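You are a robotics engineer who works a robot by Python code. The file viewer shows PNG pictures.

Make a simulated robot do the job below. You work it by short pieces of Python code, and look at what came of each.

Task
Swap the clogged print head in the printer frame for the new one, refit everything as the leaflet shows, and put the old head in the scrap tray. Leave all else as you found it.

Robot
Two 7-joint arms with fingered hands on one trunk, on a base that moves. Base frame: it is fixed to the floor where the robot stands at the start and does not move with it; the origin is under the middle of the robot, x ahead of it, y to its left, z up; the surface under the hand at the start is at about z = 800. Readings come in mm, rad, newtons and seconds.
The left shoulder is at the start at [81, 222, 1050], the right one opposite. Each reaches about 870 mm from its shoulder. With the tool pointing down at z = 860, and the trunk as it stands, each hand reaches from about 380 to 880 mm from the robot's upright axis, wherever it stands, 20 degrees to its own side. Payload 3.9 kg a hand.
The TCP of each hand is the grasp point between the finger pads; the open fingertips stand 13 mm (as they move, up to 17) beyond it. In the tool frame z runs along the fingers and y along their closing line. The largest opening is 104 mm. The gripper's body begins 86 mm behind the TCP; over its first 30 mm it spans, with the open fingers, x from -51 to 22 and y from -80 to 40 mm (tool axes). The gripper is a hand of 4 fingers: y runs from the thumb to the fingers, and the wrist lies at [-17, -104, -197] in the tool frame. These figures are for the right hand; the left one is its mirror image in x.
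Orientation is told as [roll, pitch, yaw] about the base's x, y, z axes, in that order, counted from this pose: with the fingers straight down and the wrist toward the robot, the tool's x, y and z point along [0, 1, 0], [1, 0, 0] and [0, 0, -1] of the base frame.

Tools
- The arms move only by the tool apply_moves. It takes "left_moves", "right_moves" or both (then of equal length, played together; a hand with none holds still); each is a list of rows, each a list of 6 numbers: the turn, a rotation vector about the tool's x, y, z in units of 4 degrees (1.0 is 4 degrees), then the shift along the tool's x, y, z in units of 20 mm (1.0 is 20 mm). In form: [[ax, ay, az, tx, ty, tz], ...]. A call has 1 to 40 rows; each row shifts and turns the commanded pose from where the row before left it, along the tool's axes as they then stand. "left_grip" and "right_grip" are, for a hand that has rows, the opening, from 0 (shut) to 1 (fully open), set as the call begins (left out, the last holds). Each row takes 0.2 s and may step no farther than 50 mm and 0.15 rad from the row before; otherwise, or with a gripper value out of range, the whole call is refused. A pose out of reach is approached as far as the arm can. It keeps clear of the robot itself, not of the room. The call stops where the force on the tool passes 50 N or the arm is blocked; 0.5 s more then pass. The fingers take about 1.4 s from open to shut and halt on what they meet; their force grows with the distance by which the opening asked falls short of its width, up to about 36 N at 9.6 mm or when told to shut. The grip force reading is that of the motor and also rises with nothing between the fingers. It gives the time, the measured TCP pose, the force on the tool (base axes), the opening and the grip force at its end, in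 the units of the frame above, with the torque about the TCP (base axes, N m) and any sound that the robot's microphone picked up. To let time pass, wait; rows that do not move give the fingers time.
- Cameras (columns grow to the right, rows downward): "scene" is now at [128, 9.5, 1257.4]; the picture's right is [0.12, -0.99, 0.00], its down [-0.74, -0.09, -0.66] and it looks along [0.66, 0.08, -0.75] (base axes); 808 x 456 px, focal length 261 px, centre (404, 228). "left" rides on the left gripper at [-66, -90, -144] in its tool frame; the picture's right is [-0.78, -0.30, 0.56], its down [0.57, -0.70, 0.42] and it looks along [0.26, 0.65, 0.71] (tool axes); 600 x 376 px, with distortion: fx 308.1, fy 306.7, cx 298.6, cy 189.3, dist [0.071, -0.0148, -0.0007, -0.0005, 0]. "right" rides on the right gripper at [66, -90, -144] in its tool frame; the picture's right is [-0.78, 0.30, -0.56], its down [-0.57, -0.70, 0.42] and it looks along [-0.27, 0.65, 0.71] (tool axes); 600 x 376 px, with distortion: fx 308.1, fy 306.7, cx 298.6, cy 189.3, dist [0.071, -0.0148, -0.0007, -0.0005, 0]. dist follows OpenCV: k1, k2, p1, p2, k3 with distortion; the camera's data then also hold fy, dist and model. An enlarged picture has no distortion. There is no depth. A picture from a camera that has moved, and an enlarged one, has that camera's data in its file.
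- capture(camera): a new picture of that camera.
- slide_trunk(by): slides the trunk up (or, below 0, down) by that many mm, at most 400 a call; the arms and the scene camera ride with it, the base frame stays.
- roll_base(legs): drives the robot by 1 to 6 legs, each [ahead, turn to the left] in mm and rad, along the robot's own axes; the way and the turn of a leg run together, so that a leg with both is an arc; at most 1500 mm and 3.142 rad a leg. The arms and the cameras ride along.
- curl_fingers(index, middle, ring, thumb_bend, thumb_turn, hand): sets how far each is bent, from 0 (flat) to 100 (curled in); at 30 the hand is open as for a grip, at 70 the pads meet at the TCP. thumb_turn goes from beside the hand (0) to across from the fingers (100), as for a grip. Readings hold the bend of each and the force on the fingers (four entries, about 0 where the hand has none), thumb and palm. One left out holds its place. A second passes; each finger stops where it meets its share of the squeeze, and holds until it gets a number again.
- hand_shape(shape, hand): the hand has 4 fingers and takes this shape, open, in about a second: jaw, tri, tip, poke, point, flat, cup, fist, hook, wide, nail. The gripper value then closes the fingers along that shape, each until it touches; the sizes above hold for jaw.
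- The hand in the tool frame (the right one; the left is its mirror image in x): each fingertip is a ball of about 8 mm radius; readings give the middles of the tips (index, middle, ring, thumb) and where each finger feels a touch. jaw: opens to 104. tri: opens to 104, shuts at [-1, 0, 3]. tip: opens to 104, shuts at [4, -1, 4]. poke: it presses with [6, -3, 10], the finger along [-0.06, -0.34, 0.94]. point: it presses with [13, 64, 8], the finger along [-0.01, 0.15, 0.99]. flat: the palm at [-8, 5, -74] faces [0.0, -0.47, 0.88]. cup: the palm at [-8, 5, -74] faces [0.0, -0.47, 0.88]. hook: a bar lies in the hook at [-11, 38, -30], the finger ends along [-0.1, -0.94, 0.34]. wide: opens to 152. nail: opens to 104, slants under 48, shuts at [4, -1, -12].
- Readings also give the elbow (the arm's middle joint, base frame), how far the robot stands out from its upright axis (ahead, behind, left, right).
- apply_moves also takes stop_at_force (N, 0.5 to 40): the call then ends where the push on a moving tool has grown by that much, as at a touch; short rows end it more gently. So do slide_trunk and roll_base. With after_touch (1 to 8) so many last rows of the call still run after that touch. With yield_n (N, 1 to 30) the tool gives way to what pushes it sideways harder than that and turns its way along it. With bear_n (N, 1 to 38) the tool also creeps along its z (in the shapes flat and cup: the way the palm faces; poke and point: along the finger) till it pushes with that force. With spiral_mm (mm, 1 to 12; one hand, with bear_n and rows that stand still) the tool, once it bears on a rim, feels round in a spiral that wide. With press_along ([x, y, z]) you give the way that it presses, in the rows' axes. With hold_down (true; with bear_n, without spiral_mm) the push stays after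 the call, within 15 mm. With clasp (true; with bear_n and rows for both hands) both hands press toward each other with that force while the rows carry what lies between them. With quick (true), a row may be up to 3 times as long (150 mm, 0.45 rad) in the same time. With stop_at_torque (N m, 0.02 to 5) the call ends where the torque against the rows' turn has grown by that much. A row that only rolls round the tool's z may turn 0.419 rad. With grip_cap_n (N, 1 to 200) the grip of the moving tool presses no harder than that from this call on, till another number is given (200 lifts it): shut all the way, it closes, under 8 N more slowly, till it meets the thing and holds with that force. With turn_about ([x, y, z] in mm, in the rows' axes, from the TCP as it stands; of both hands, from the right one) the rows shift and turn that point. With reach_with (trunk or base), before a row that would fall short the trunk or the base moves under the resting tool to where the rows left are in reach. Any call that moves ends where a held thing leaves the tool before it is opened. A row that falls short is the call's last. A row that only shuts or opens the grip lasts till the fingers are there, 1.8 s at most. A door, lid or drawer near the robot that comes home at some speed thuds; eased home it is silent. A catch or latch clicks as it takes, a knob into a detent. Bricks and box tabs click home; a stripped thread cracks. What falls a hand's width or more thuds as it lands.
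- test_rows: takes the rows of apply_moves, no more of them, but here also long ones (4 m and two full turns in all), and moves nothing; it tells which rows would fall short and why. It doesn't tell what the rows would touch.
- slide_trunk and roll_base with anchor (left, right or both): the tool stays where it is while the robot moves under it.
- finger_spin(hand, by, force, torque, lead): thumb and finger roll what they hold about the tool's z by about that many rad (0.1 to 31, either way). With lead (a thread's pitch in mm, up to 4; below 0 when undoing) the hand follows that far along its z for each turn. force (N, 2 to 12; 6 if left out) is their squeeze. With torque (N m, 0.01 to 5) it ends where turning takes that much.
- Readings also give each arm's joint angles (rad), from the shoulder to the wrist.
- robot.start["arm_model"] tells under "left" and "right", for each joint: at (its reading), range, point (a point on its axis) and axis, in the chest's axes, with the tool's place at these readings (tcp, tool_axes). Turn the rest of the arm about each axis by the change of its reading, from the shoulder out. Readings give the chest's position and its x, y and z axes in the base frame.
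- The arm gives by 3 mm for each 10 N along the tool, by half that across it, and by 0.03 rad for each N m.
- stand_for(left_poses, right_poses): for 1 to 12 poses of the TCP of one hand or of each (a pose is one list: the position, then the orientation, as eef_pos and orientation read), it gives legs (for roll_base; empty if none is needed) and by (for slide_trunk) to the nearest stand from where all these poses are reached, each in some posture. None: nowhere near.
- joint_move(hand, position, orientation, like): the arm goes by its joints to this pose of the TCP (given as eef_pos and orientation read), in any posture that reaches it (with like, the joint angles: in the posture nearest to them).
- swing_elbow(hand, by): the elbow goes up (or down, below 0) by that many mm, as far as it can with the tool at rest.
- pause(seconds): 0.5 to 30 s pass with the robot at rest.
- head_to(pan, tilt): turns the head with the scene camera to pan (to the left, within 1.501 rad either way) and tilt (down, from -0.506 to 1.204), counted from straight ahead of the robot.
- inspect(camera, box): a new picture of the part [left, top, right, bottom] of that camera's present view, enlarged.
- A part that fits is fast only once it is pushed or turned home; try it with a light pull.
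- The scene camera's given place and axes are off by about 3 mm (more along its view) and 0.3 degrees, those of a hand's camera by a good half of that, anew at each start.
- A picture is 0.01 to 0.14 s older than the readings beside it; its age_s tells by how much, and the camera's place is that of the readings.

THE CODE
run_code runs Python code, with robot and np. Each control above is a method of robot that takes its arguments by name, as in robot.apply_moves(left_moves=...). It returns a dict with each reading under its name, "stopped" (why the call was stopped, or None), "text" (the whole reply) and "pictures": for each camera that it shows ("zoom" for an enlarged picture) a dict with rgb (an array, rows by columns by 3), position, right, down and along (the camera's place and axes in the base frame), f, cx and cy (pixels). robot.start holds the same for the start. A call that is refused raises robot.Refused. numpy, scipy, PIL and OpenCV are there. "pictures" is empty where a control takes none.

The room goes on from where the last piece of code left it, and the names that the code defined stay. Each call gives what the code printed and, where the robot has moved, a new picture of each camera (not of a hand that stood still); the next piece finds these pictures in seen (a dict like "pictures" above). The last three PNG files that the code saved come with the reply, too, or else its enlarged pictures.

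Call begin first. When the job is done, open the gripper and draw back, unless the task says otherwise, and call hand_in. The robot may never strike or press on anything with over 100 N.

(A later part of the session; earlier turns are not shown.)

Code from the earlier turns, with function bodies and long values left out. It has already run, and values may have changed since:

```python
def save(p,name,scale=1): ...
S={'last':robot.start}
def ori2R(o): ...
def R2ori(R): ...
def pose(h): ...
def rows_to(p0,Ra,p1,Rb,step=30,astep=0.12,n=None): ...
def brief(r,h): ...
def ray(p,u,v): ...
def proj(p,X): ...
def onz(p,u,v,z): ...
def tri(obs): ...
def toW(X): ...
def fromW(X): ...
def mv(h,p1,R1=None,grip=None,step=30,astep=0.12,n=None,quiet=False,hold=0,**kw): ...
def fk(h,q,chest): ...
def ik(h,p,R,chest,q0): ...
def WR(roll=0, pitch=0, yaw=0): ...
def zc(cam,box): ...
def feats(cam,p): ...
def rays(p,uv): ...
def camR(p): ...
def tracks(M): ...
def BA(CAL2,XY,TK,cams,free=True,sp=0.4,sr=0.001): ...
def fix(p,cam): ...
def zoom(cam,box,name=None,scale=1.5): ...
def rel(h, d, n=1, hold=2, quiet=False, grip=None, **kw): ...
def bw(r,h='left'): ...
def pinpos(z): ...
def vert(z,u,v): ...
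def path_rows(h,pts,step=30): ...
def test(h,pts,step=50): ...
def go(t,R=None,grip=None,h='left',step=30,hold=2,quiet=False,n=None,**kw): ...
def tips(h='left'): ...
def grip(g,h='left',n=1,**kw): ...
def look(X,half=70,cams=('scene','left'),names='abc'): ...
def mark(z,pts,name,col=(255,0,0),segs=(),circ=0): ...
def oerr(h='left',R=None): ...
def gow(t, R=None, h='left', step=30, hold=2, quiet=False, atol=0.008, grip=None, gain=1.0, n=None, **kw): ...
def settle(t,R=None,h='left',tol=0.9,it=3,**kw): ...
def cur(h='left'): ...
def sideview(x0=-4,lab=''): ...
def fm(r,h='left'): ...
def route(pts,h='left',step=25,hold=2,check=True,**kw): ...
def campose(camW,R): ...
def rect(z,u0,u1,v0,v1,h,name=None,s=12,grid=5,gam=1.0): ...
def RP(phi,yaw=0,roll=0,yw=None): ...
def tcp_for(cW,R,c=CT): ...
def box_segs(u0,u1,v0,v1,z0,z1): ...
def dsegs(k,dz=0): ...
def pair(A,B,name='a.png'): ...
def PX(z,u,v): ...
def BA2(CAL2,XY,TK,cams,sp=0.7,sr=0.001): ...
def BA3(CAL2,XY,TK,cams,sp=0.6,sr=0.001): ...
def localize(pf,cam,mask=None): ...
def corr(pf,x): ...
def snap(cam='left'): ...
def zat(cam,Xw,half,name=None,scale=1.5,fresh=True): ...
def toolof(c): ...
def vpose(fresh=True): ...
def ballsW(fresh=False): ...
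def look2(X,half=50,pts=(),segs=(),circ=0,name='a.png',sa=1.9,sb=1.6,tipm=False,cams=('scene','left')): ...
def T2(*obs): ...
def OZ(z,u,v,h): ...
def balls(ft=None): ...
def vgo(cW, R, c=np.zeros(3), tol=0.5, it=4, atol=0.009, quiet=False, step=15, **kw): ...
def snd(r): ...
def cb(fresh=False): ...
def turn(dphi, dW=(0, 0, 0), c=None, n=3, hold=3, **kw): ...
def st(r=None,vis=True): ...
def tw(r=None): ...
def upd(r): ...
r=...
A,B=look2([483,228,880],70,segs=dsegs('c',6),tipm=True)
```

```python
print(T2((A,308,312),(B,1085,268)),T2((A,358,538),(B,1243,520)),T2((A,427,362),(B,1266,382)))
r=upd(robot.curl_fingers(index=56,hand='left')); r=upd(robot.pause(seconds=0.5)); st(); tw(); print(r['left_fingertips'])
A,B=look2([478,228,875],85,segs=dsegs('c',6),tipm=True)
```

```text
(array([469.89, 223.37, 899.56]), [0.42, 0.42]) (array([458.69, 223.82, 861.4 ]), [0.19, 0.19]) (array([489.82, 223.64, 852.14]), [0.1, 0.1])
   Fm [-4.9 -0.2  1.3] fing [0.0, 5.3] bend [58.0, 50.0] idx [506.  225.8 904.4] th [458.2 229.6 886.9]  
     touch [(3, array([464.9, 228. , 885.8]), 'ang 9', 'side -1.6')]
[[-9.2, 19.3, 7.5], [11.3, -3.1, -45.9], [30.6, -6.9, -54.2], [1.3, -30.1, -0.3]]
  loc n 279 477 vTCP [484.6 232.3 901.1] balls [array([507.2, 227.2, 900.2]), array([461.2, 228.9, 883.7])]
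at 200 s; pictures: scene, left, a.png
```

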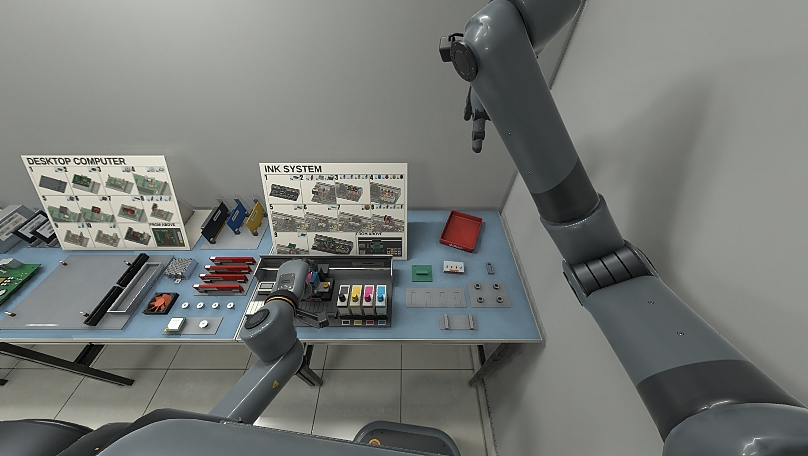

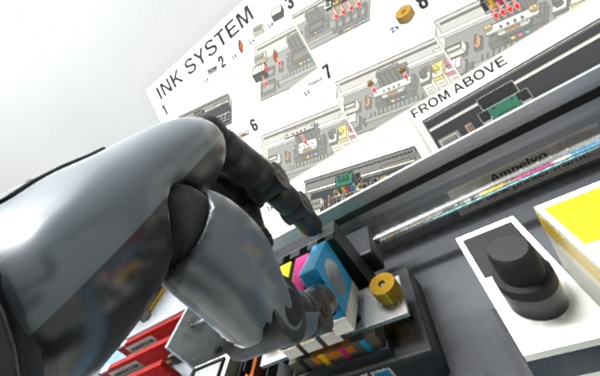

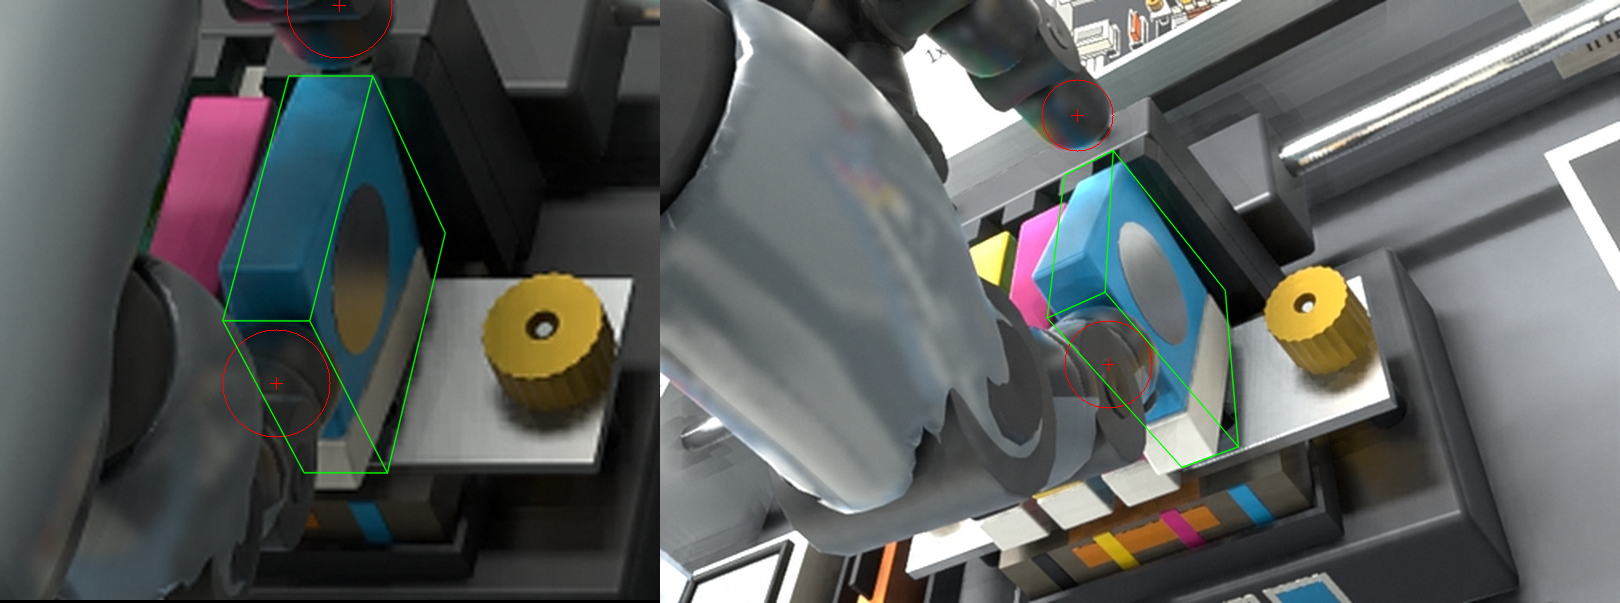

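```python
for i in range(3):
    r=turn(-0.055,[-1.2,0,0],c=S['last']['left_fingertips'][0]); st(); tw()
    if fm(r)[2]>4: break
A,B=look2([478,228,875],85,segs=dsegs('c',0),tipm=True)
```

```text
Fm [-4.4  0.1  3.2] fing [0.1, 5.1] bend [56.0, 50.0] idx [506.7 226.2 906.8] th [457.7 229.4 885.2]  
     touch [(3, array([464.5, 229.1, 884.2]), 'ang 8', 'side -0.3')]
   Fm [-6.9  0.1  5.3] fing [0.0, 7.9] bend [56.0, 50.0] idx [504.7 226.1 907.9] th [458.2 228.8 884.9]  
     touch [(3, array([463.5, 227.8, 879.4]), 'ang 46', 'side -1.0')]
  loc n 292 475 vTCP [481.5 232.3 899.8] balls [array([506.3, 227.5, 903.8]), array([461.6, 228.1, 882.1])]
at 203 s; pictures: scene, left, a.png
```

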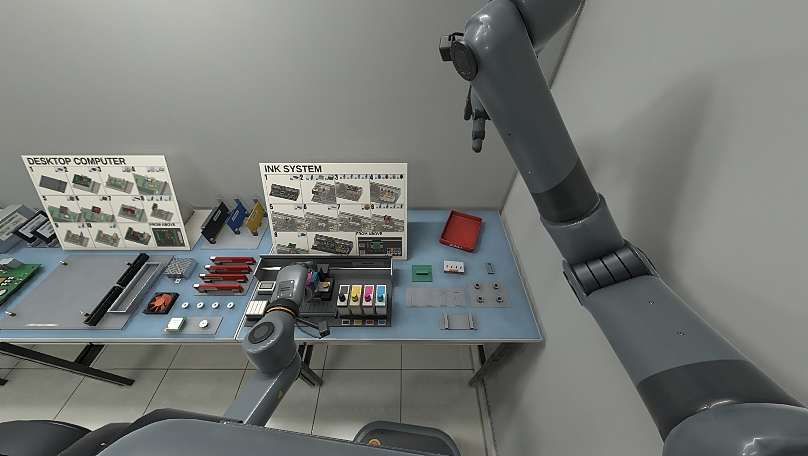

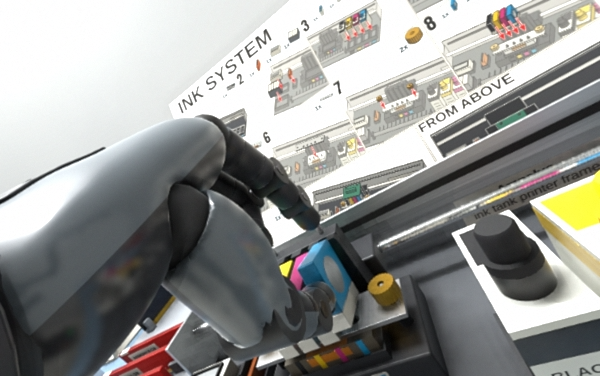

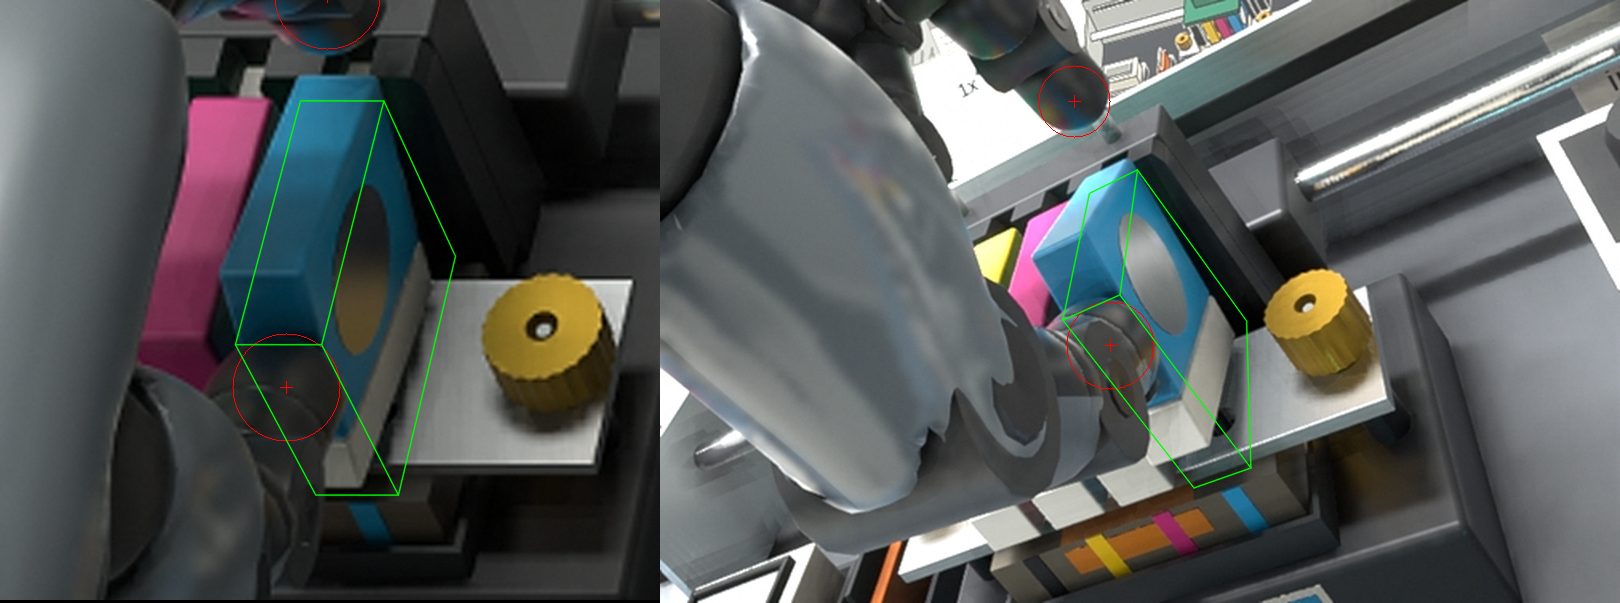

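```python
r=rel('left',[-1.5,0,3],n=2,hold=3,quiet=True); st()
r=grip(0.58,n=4); st(); print(r['left_fingertips'])
r=rel('left',[-4,0,0],n=1,hold=2,quiet=True); st()
A,B=look2([478,228,875],85,segs=dsegs('c',0),tipm=True)
```

```text
Fm [-3.4 -0.2  1.4] fing [0.0, 3.9] bend [56.0, 50.0] idx [505.1 226.1 909.2] th [458.7 229.9 885.6]  
l t205.6 W [485.3 234.2 901.1] o(mrad) [ -96. -612.  168.] F [ 0.9  0.1 -0.1] gap 62.2 gF 0.1   
   Fm [-1.2 -0.   0.6] fing [0.0, 0.0] bend [47.0, 45.0] idx [517.5 227.5 920.4] th [454.9 227.  876.6]  
[[-10.9, 37.7, 3.6], [11.3, -3.1, -45.9], [30.6, -6.9, -54.2], [-1.1, -38.1, 2.9]]
   Fm [ 0.2 -0.2  0. ] fing [0.0, 0.1] bend [47.0, 45.0] idx [513.5 227.5 920.6] th [450.8 226.9 876.9]  
  loc n 286 475 vTCP [479.7 233.2 901.1] balls [array([515.1, 228.9, 916.5]), array([454.1, 226.3, 874.1])]
at 206 s; pictures: scene, left, a.png
```

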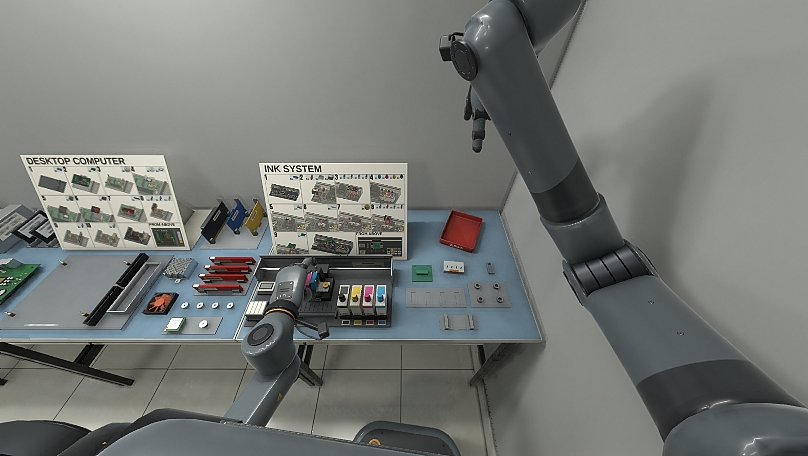

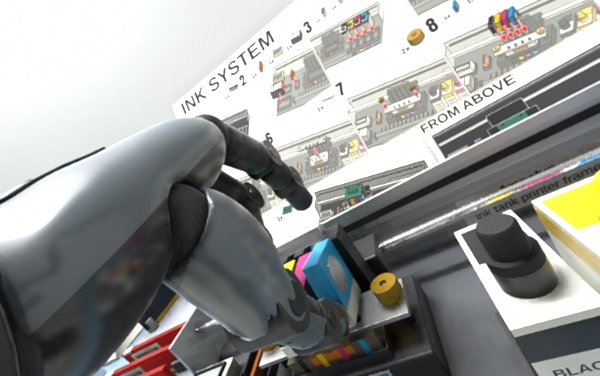

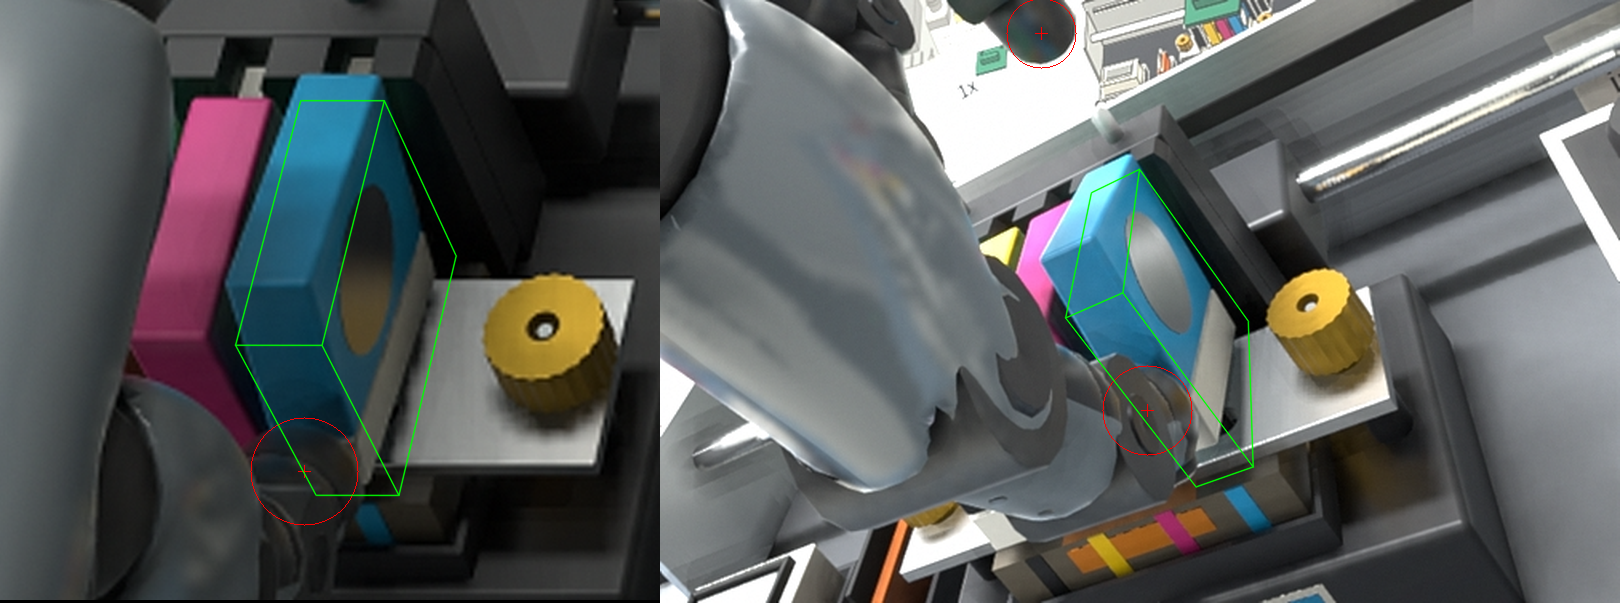

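```python
r=rel('left',[-1,1.5,-9],n=3,hold=2,quiet=True); st()
r=rel('left',[8,0,0],n=8,hold=2,stop_at_force=2.5,quiet=True); st(); tw()
A,B=look2([478,228,875],85,segs=dsegs('c',0),tipm=True)
```

```text
Fm [-0.   0.2  0. ] fing [0.0, 0.1] bend [47.0, 45.0] idx [512.6 228.7 911.7] th [449.9 228.1 867.9]  
   Fm [-0.  -0.3 -0.1] fing [0.0, 0.0] bend [47.0, 45.0] idx [520.3 228.3 911.9] th [457.6 227.8 868.1]  
     touch []
  loc n 278 449 vTCP [486.6 234.  892.3] balls [array([522. , 229.7, 907.8]), array([461. , 227.1, 865.3])]
at 210 s; pictures: scene, left, a.png
```

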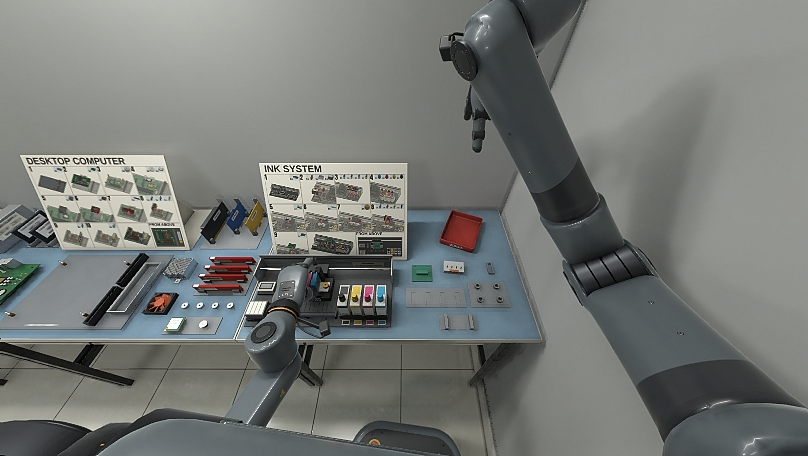

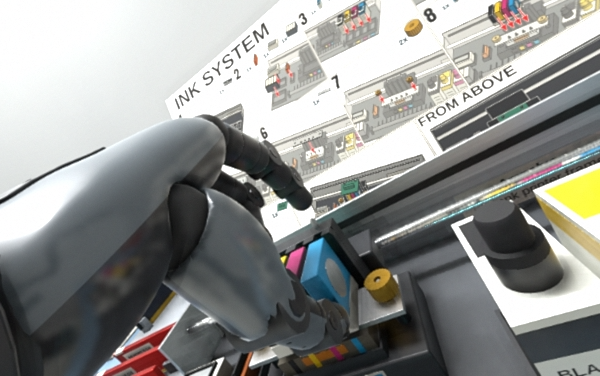

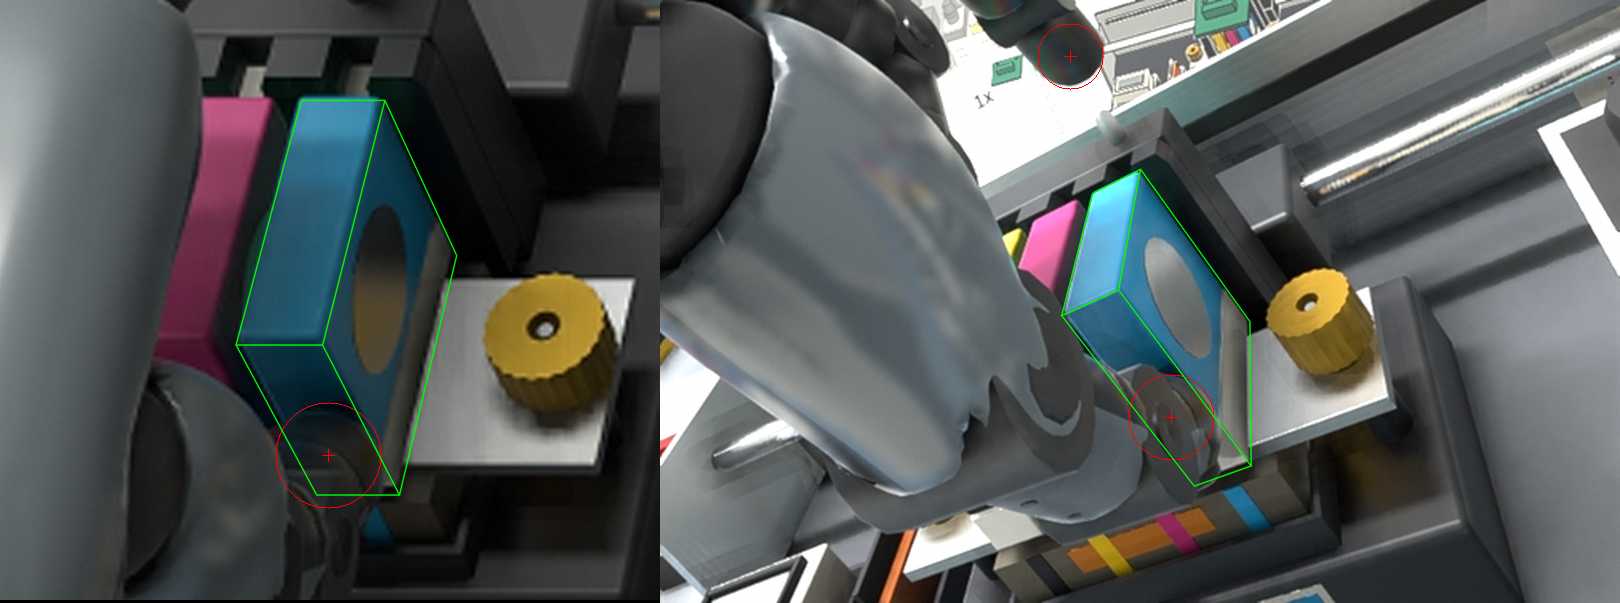

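```python
r=rel('left',[-6,0,25],n=3,hold=1,quiet=True)
r=grip(0.31,n=3); print(r['left_fingertips'])
YW=0.15; R3=RP(0.40)
NAIL=np.array([-8.0,23.6+2.9,4+12.3])
vgo([505.8,228.3,900],R3,NAIL,it=2)
vgo([505.8,228.3,892],R3,NAIL,it=2,stop_at_force=3); st()
r=rel('left',[0,0,-7],n=7,hold=2,stop_at_force=1.5,quiet=True); st(); tw()
def nailW(fresh=False):
    p,R=vpose(fresh); return toW(p+R@NAIL)
print(nailW())
A,B=look2([495,228,888],45,segs=dsegs('c',0),pts=[nailW()])
```

```text
l t212.3 W [481.1 234.6 917.3] o(mrad) [ -96. -612.  168.] F [-0.3 -0.5  0.4] gap 33.6 gF 0.0   
[[-8.6, 22.5, 4.2], [11.3, -3.1, -45.9], [30.6, -6.9, -54.2], [-0.1, -24.1, 3.2]]
vgo it 2 err [ 0.55 -0.07 -0.47] ang [0. 2. 4.] n 515 F [-0.8 -0.  -0.3]
vgo it 2 err [-0.07 -0.42  0.02] ang [0. 1. 4.] n 487 F [0.6 0.8 0.2]
   Fm [ 0.1 -0.  -0.3] fing [0.0, 0.0] bend [58.0, 57.0] idx [497.6 227.5 901.6] th [453.6 229.1 884. ]  
   Fm [-0.3  0.3  0.8] fing [2.0, 0.0] bend [58.0, 57.0] idx [499.1 227.3 895. ] th [454.  229.1 878. ] stopped in row 9 (left hand): the force on the tool changed by as much as was asked; the commanded pose now lies on the row's line, as far along as the tool got 
     touch [(0, array([500.8, 226.1, 889.5]), 'ang 73', 'side -1.2')]
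[506.26 228.58 886.03]
  loc n 276 496 vTCP [474.7 232.7 890.3] balls [array([499.9, 228.7, 890.6]), array([456.7, 228.4, 874.6])]
at 219 s; pictures: scene, left, a.png
```

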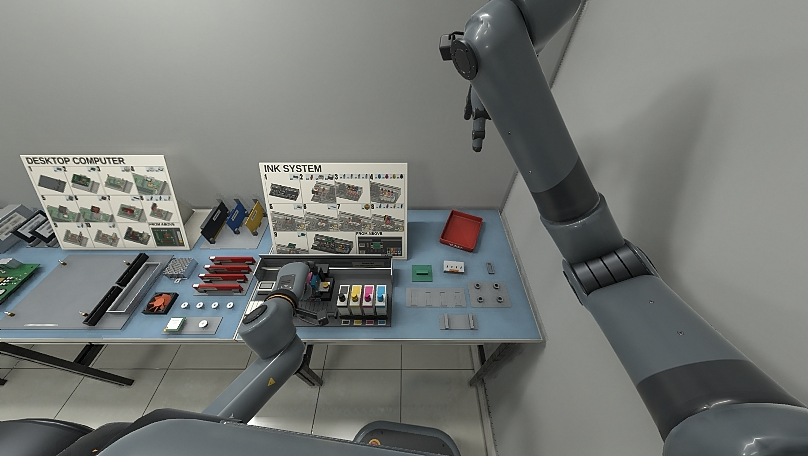

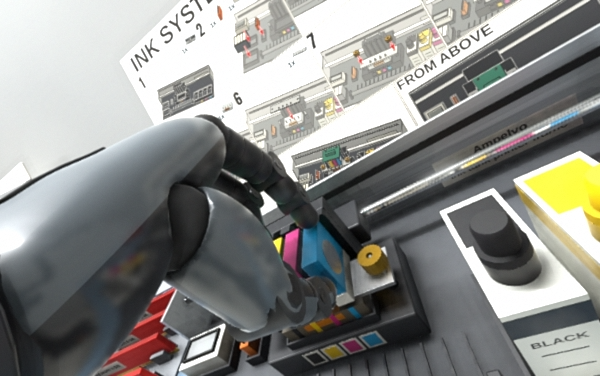

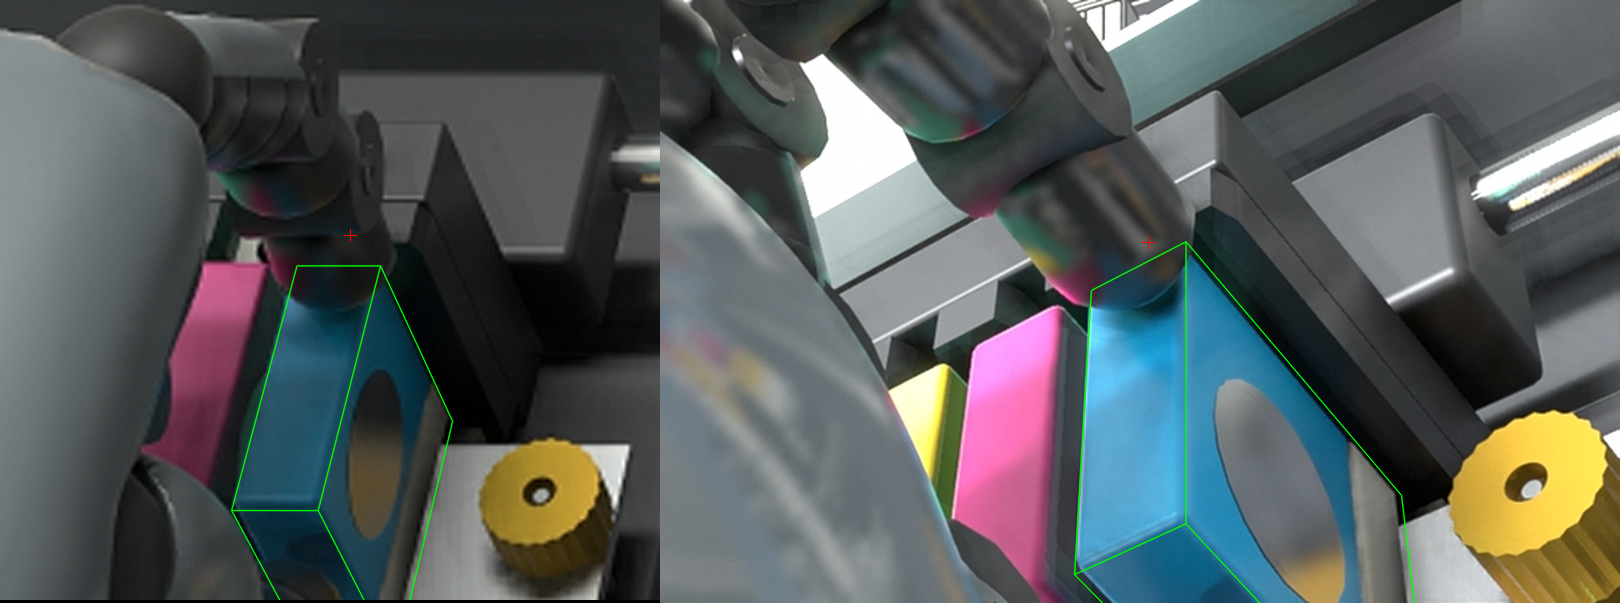

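```python
def probe(u,v=228.3,R=R3,z0=891.0,fth=0.5):
    r=rel('left',[0,0,max(0,z0+1-nailW(True)[2])],hold=1,quiet=True)
    vgo([u,v,z0],R,NAIL,it=2,quiet=True)
    out=[]
    for i in range(12):
        r=rel('left',[0,0,-0.8],hold=1,quiet=True)
        if r['left_finger forces'][0]>0.15:
            n=nailW(True); p,Rr=vpose(False); t=r['left_touch'][0] if r.get('left_touch') else None
            out.append((n.round(1).tolist(),r['left_finger forces'][0],None if t is None else toW(p+Rr@np.array(t)).round(1).tolist()))
            if r['left_finger forces'][0]>1.5: break
    print(u); [print('   ',o) for o in out]
probe(494); probe(502); probe(511)
r=rel('left',[0,0,6],hold=1,quiet=True)
```

```text
494
    ([494.2, 228.4, 886.4], 0.2, None)
    ([493.9, 228.3, 887.1], 3.6, [490.2, 228.0, 888.6])
502
    ([501.6, 228.2, 887.0], 1.4, [499.6, 225.5, 889.4])
    ([501.4, 228.2, 887.0], 2.0, [498.4, 226.6, 889.8])
511
    ([510.6, 227.7, 887.0], 0.7, [506.9, 223.8, 888.2])
    ([510.9, 227.7, 886.8], 2.1, [507.5, 224.7, 888.5])
at 239 s; pictures: scene, left
```

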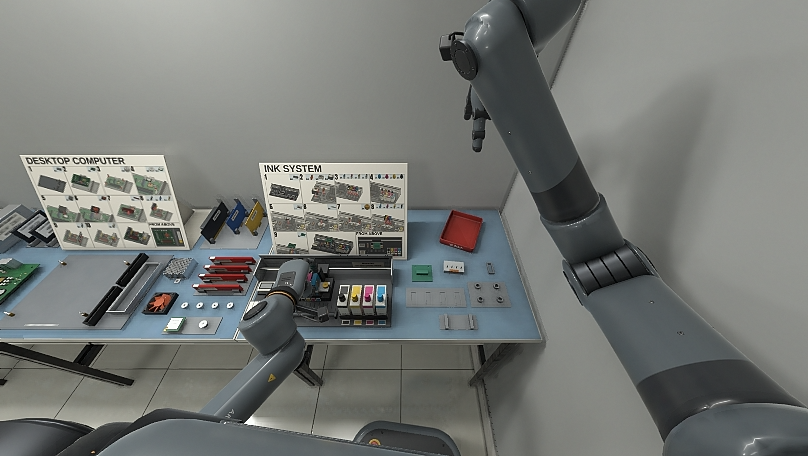

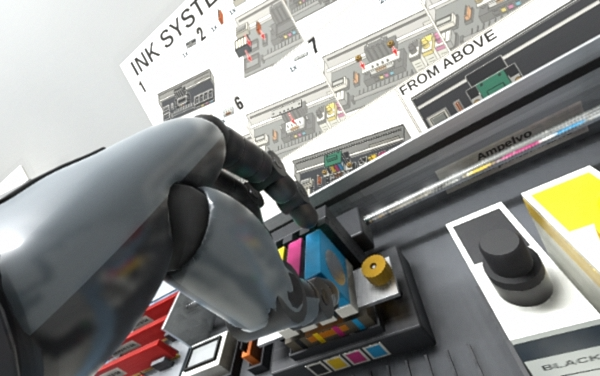

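```python
NAIL=np.array([-8.5,23.6,13.75]); R3=RP(0.33)
vgo([502.2,228.6,892],R3,NAIL,it=3)
for i in range(12):
    r=rel('left',[0,0,-0.9],hold=1,quiet=True)
    if r['left_finger forces'][0]>0.15:
        print(nailW(True).round(1),end=''); st(vis=False); tw()
        if r['left_finger forces'][0]>3: break
r=grip(0.0,n=4,grip_cap_n=12); st(); tw(); print(r['left_fingertips'])
A,B=look2([483,228,882],60,segs=dsegs('c',0))
```

```text
vgo it 3 err [0.17 0.33 0.6 ] ang [ 1.  3. -2.] n 475 F [-0.4  0.1 -0.8]
[502.6 228.6 888.7]   Fm [-1.3  0.4  0.5] fing [0.7, 0.1] bend [58.0, 58.0]  
     touch [(0, array([498.1, 228. , 890. ]), 'ang 79', 'side 0.0')]
[502.3 228.7 887.4]   Fm [ 0.  -0.5  1.1] fing [1.2, 0.0] bend [58.0, 58.0]  
     touch [(0, array([498.8, 227.3, 888.9]), 'ang 87', 'side -0.8')]
[502.  228.7 887. ]   Fm [0.7 0.5 2.4] fing [2.0, 0.1] bend [58.0, 58.0]  
     touch [(0, array([496.9, 227.5, 890.1]), 'ang 70', 'side -0.5')]
[502.  228.5 886.7]   Fm [-0.8  0.1  3.4] fing [3.3, 0.1] bend [58.0, 58.0]  
     touch [(0, array([497.2, 227.7, 890.1]), 'ang 73', 'side -0.2')]
l t246.3 W [476.8 233.8 894.3] o(mrad) [ -54. -342.  165.] F [ 3.5 -0.   8.6] gap 11.5 gF 11.5   
   Fm [2.7 1.  6.7] fing [18.3, 10.4] bend [59.0, 61.0] idx [496.5 227.8 894.5] th [458.8 229.8 886.1]  
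     touch [(0, array([499.3, 231. , 888. ]), 'ang 67', 'side 3.2'), (3, array([465.3, 230.8, 885.9]), 'ang 2', 'side 0.9')]
[[-8.0, 17.5, 7.1], [11.5, -3.2, -49.4], [29.5, -7.5, -57.4], [-0.2, -20.0, 2.1]]
  loc n 265 473 vTCP [476.7 233.1 894.8] balls [array([497. , 229.2, 890. ]), array([461.3, 229.2, 882.5])]
at 246 s; pictures: scene, left, a.png
```

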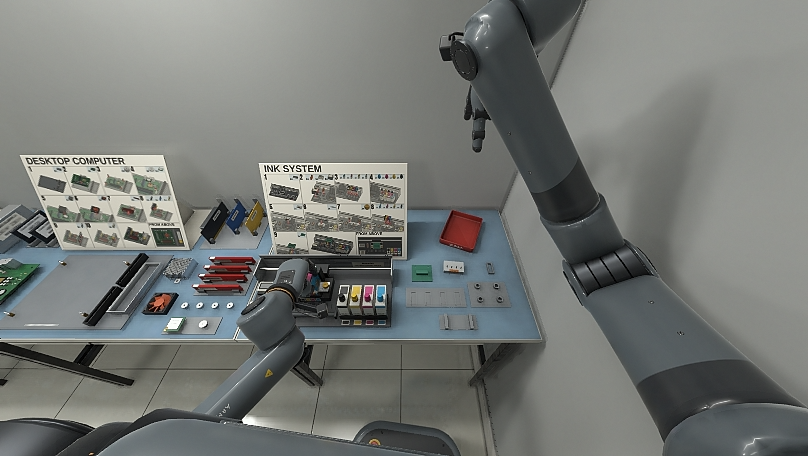

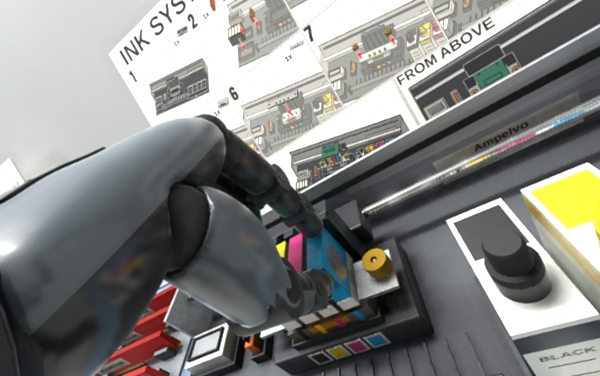

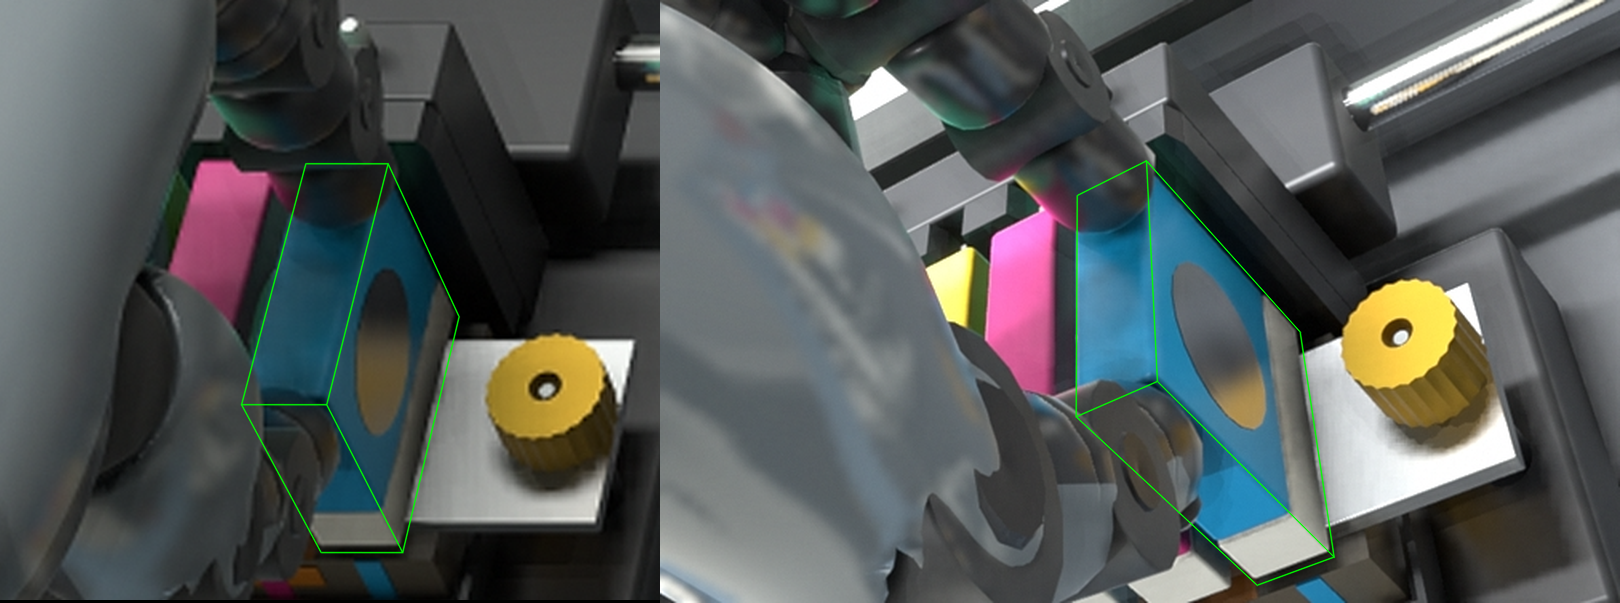

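```python
for i in range(7):
    r=rel('left',[-0.4 if fm(S['last'])[0]<-1 else (0.4 if fm(S['last'])[0]>1 else 0),0,1.5],hold=3,quiet=True); st(); tw()
    if r['left_finger forces'][0]<2 or r['left_finger forces'][4]<2: break
A,B=look2([483,228,882],60,segs=dsegs('c',0))
```

```text
Fm [3.3 0.5 6.2] fing [17.7, 11.3] bend [59.0, 61.0] idx [496.4 227.8 894.6] th [459.  230.7 886. ]  
     touch [(0, array([498.5, 230.4, 888. ]), 'ang 72', 'side 2.6'), (3, array([464.3, 230.5, 885.9]), 'ang 1', 'side -0.1')]
   Fm [3.1 0.3 4.4] fing [17.6, 11.8] bend [59.0, 61.0] idx [496.4 227.8 894.7] th [459.  230.7 886.1]  
     touch [(0, array([498.3, 230.9, 888.6]), 'ang 72', 'side 3.1'), (3, array([466.1, 230.5, 885.4]), 'ang 6', 'side -0.2')]
   Fm [3.  0.2 3. ] fing [17.7, 11.9] bend [59.0, 61.0] idx [496.5 227.8 894.8] th [459.1 230.7 886.3]  
     touch [(0, array([499.1, 231.5, 888.6]), 'ang 67', 'side 3.6'), (3, array([465.4, 230.5, 886. ]), 'ang 3', 'side -0.2')]
   Fm [ 2.5 -2.   0.5] fing [17.4, 12.9] bend [60.0, 61.0] idx [495.2 227.7 895.6] th [459.6 231.  886.6]  
     touch [(0, array([499.7, 231. , 888.2]), 'ang 58', 'side 3.3'), (3, array([465.5, 232.2, 886. ]), 'ang 6', 'side 1.2')]
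   Fm [ 3.8 -1.1 -1.6] fing [17.9, 12.4] bend [60.0, 61.0] idx [494.9 227.7 895.8] th [459.4 231.  886.9]  
     touch [(0, array([499.8, 231.2, 888.4]), 'ang 57', 'side 3.5'), (3, array([464.3, 230.1, 886.7]), 'ang 2', 'side -0.9')]
   Fm [ 2.9 -0.8 -3.1] fing [17.5, 12.8] bend [60.0, 61.0] idx [495.4 227.6 895.8] th [458.1 229.4 886.4]  
     touch [(0, array([500. , 230.6, 888.6]), 'ang 57', 'side 3.0'), (3, array([464.9, 230.3, 886.4]), 'ang 0', 'side 0.9')]
   Fm [ 1.2 -0.5 -1.2] fing [15.8, 13.9] bend [61.0, 60.0] idx [495.5 227.9 899.4] th [458.3 230.2 890.6]  ['heard: pop']
     touch [(0, array([499.9, 232.1, 892.3]), 'ang 58', 'side 4.2'), (3, array([464.4, 231.4, 890.8]), 'ang -2', 'side 1.2')]
  loc n 291 481 vTCP [477.9 233.5 900.5] balls [array([495.9, 229.2, 895. ]), array([460.7, 229.6, 887. ])]
at 253 s; pictures: scene, left, a.png
```

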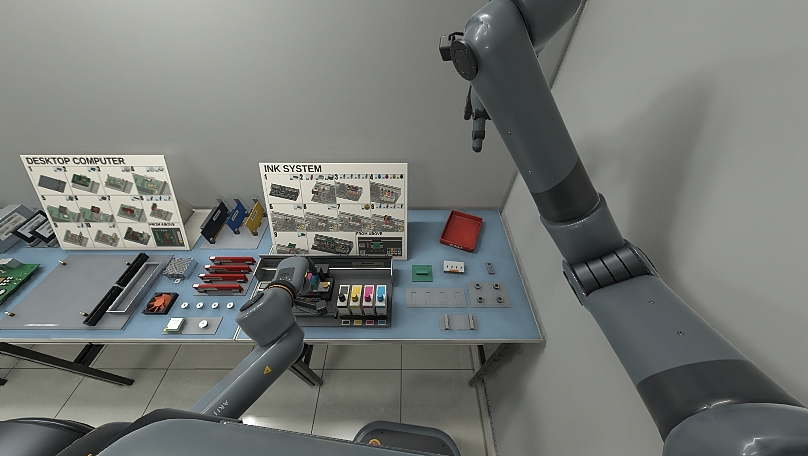

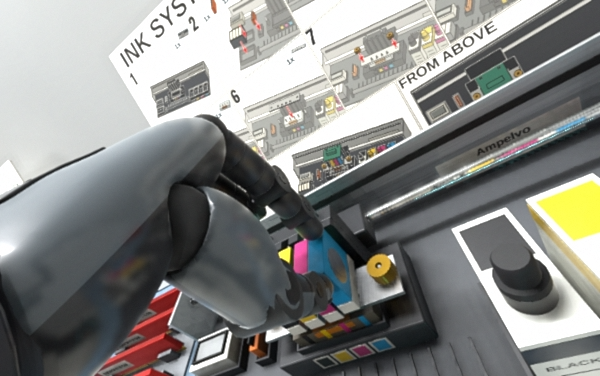

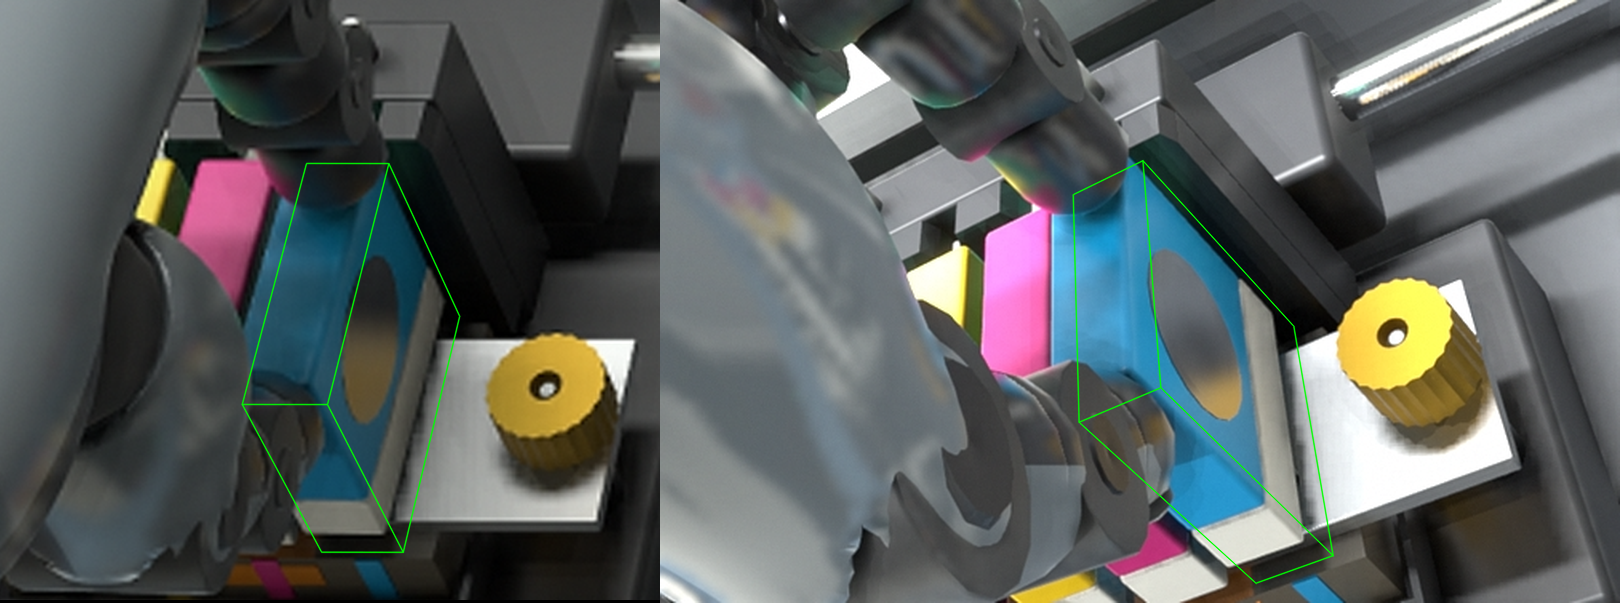

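```python
r=rel('left',[0,-0.5,5],n=3,hold=3,quiet=True,stop_at_force=5); st(); tw()
r=rel('left',[0,0,10],n=4,hold=3,quiet=True,stop_at_force=5); st(); tw()
if min(r['left_finger forces'][0],r['left_finger forces'][4])>4:
    r=rel('left',[0,0,32],n=8,hold=3,quiet=True,stop_at_force=5); st(); tw()
A,B=look2([483,228,915],70,segs=dsegs('c',51))
```

```text
Fm [-0.2 -0.5 -0.1] fing [15.8, 14.4] bend [61.0, 60.0] idx [494.3 226.5 904.1] th [457.9 229.9 895.6]  
     touch [(0, array([498.4, 232.5, 898.6]), 'ang 54', 'side 6.0'), (3, array([463.5, 230.9, 896. ]), 'ang -4', 'side 1.0')]
   Fm [-0.3 -0.3 -0.3] fing [15.2, 14.1] bend [62.0, 60.0] idx [493.  227.6 914.9] th [456.4 230.8 905.1]  
     touch [(0, array([498.6, 231. , 907.3]), 'ang 54', 'side 3.4'), (3, array([462.9, 230.4, 905.3]), 'ang -2', 'side -0.5')]
   Fm [ 0.1 -0.1 -0.2] fing [15.3, 14.6] bend [62.0, 60.0] idx [493.6 227.9 947.4] th [457.6 229.2 937.4]  
     touch [(0, array([498.2, 232.5, 940.1]), 'ang 58', 'side 4.6'), (3, array([463.6, 230.6, 937.4]), 'ang 0', 'side 1.4')]
  loc n 291 586 vTCP [477.7 233.4 948.1] balls [array([494. , 229.2, 943. ]), array([460. , 228.6, 933.8])]
at 258 s; pictures: scene, left, a.png
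```

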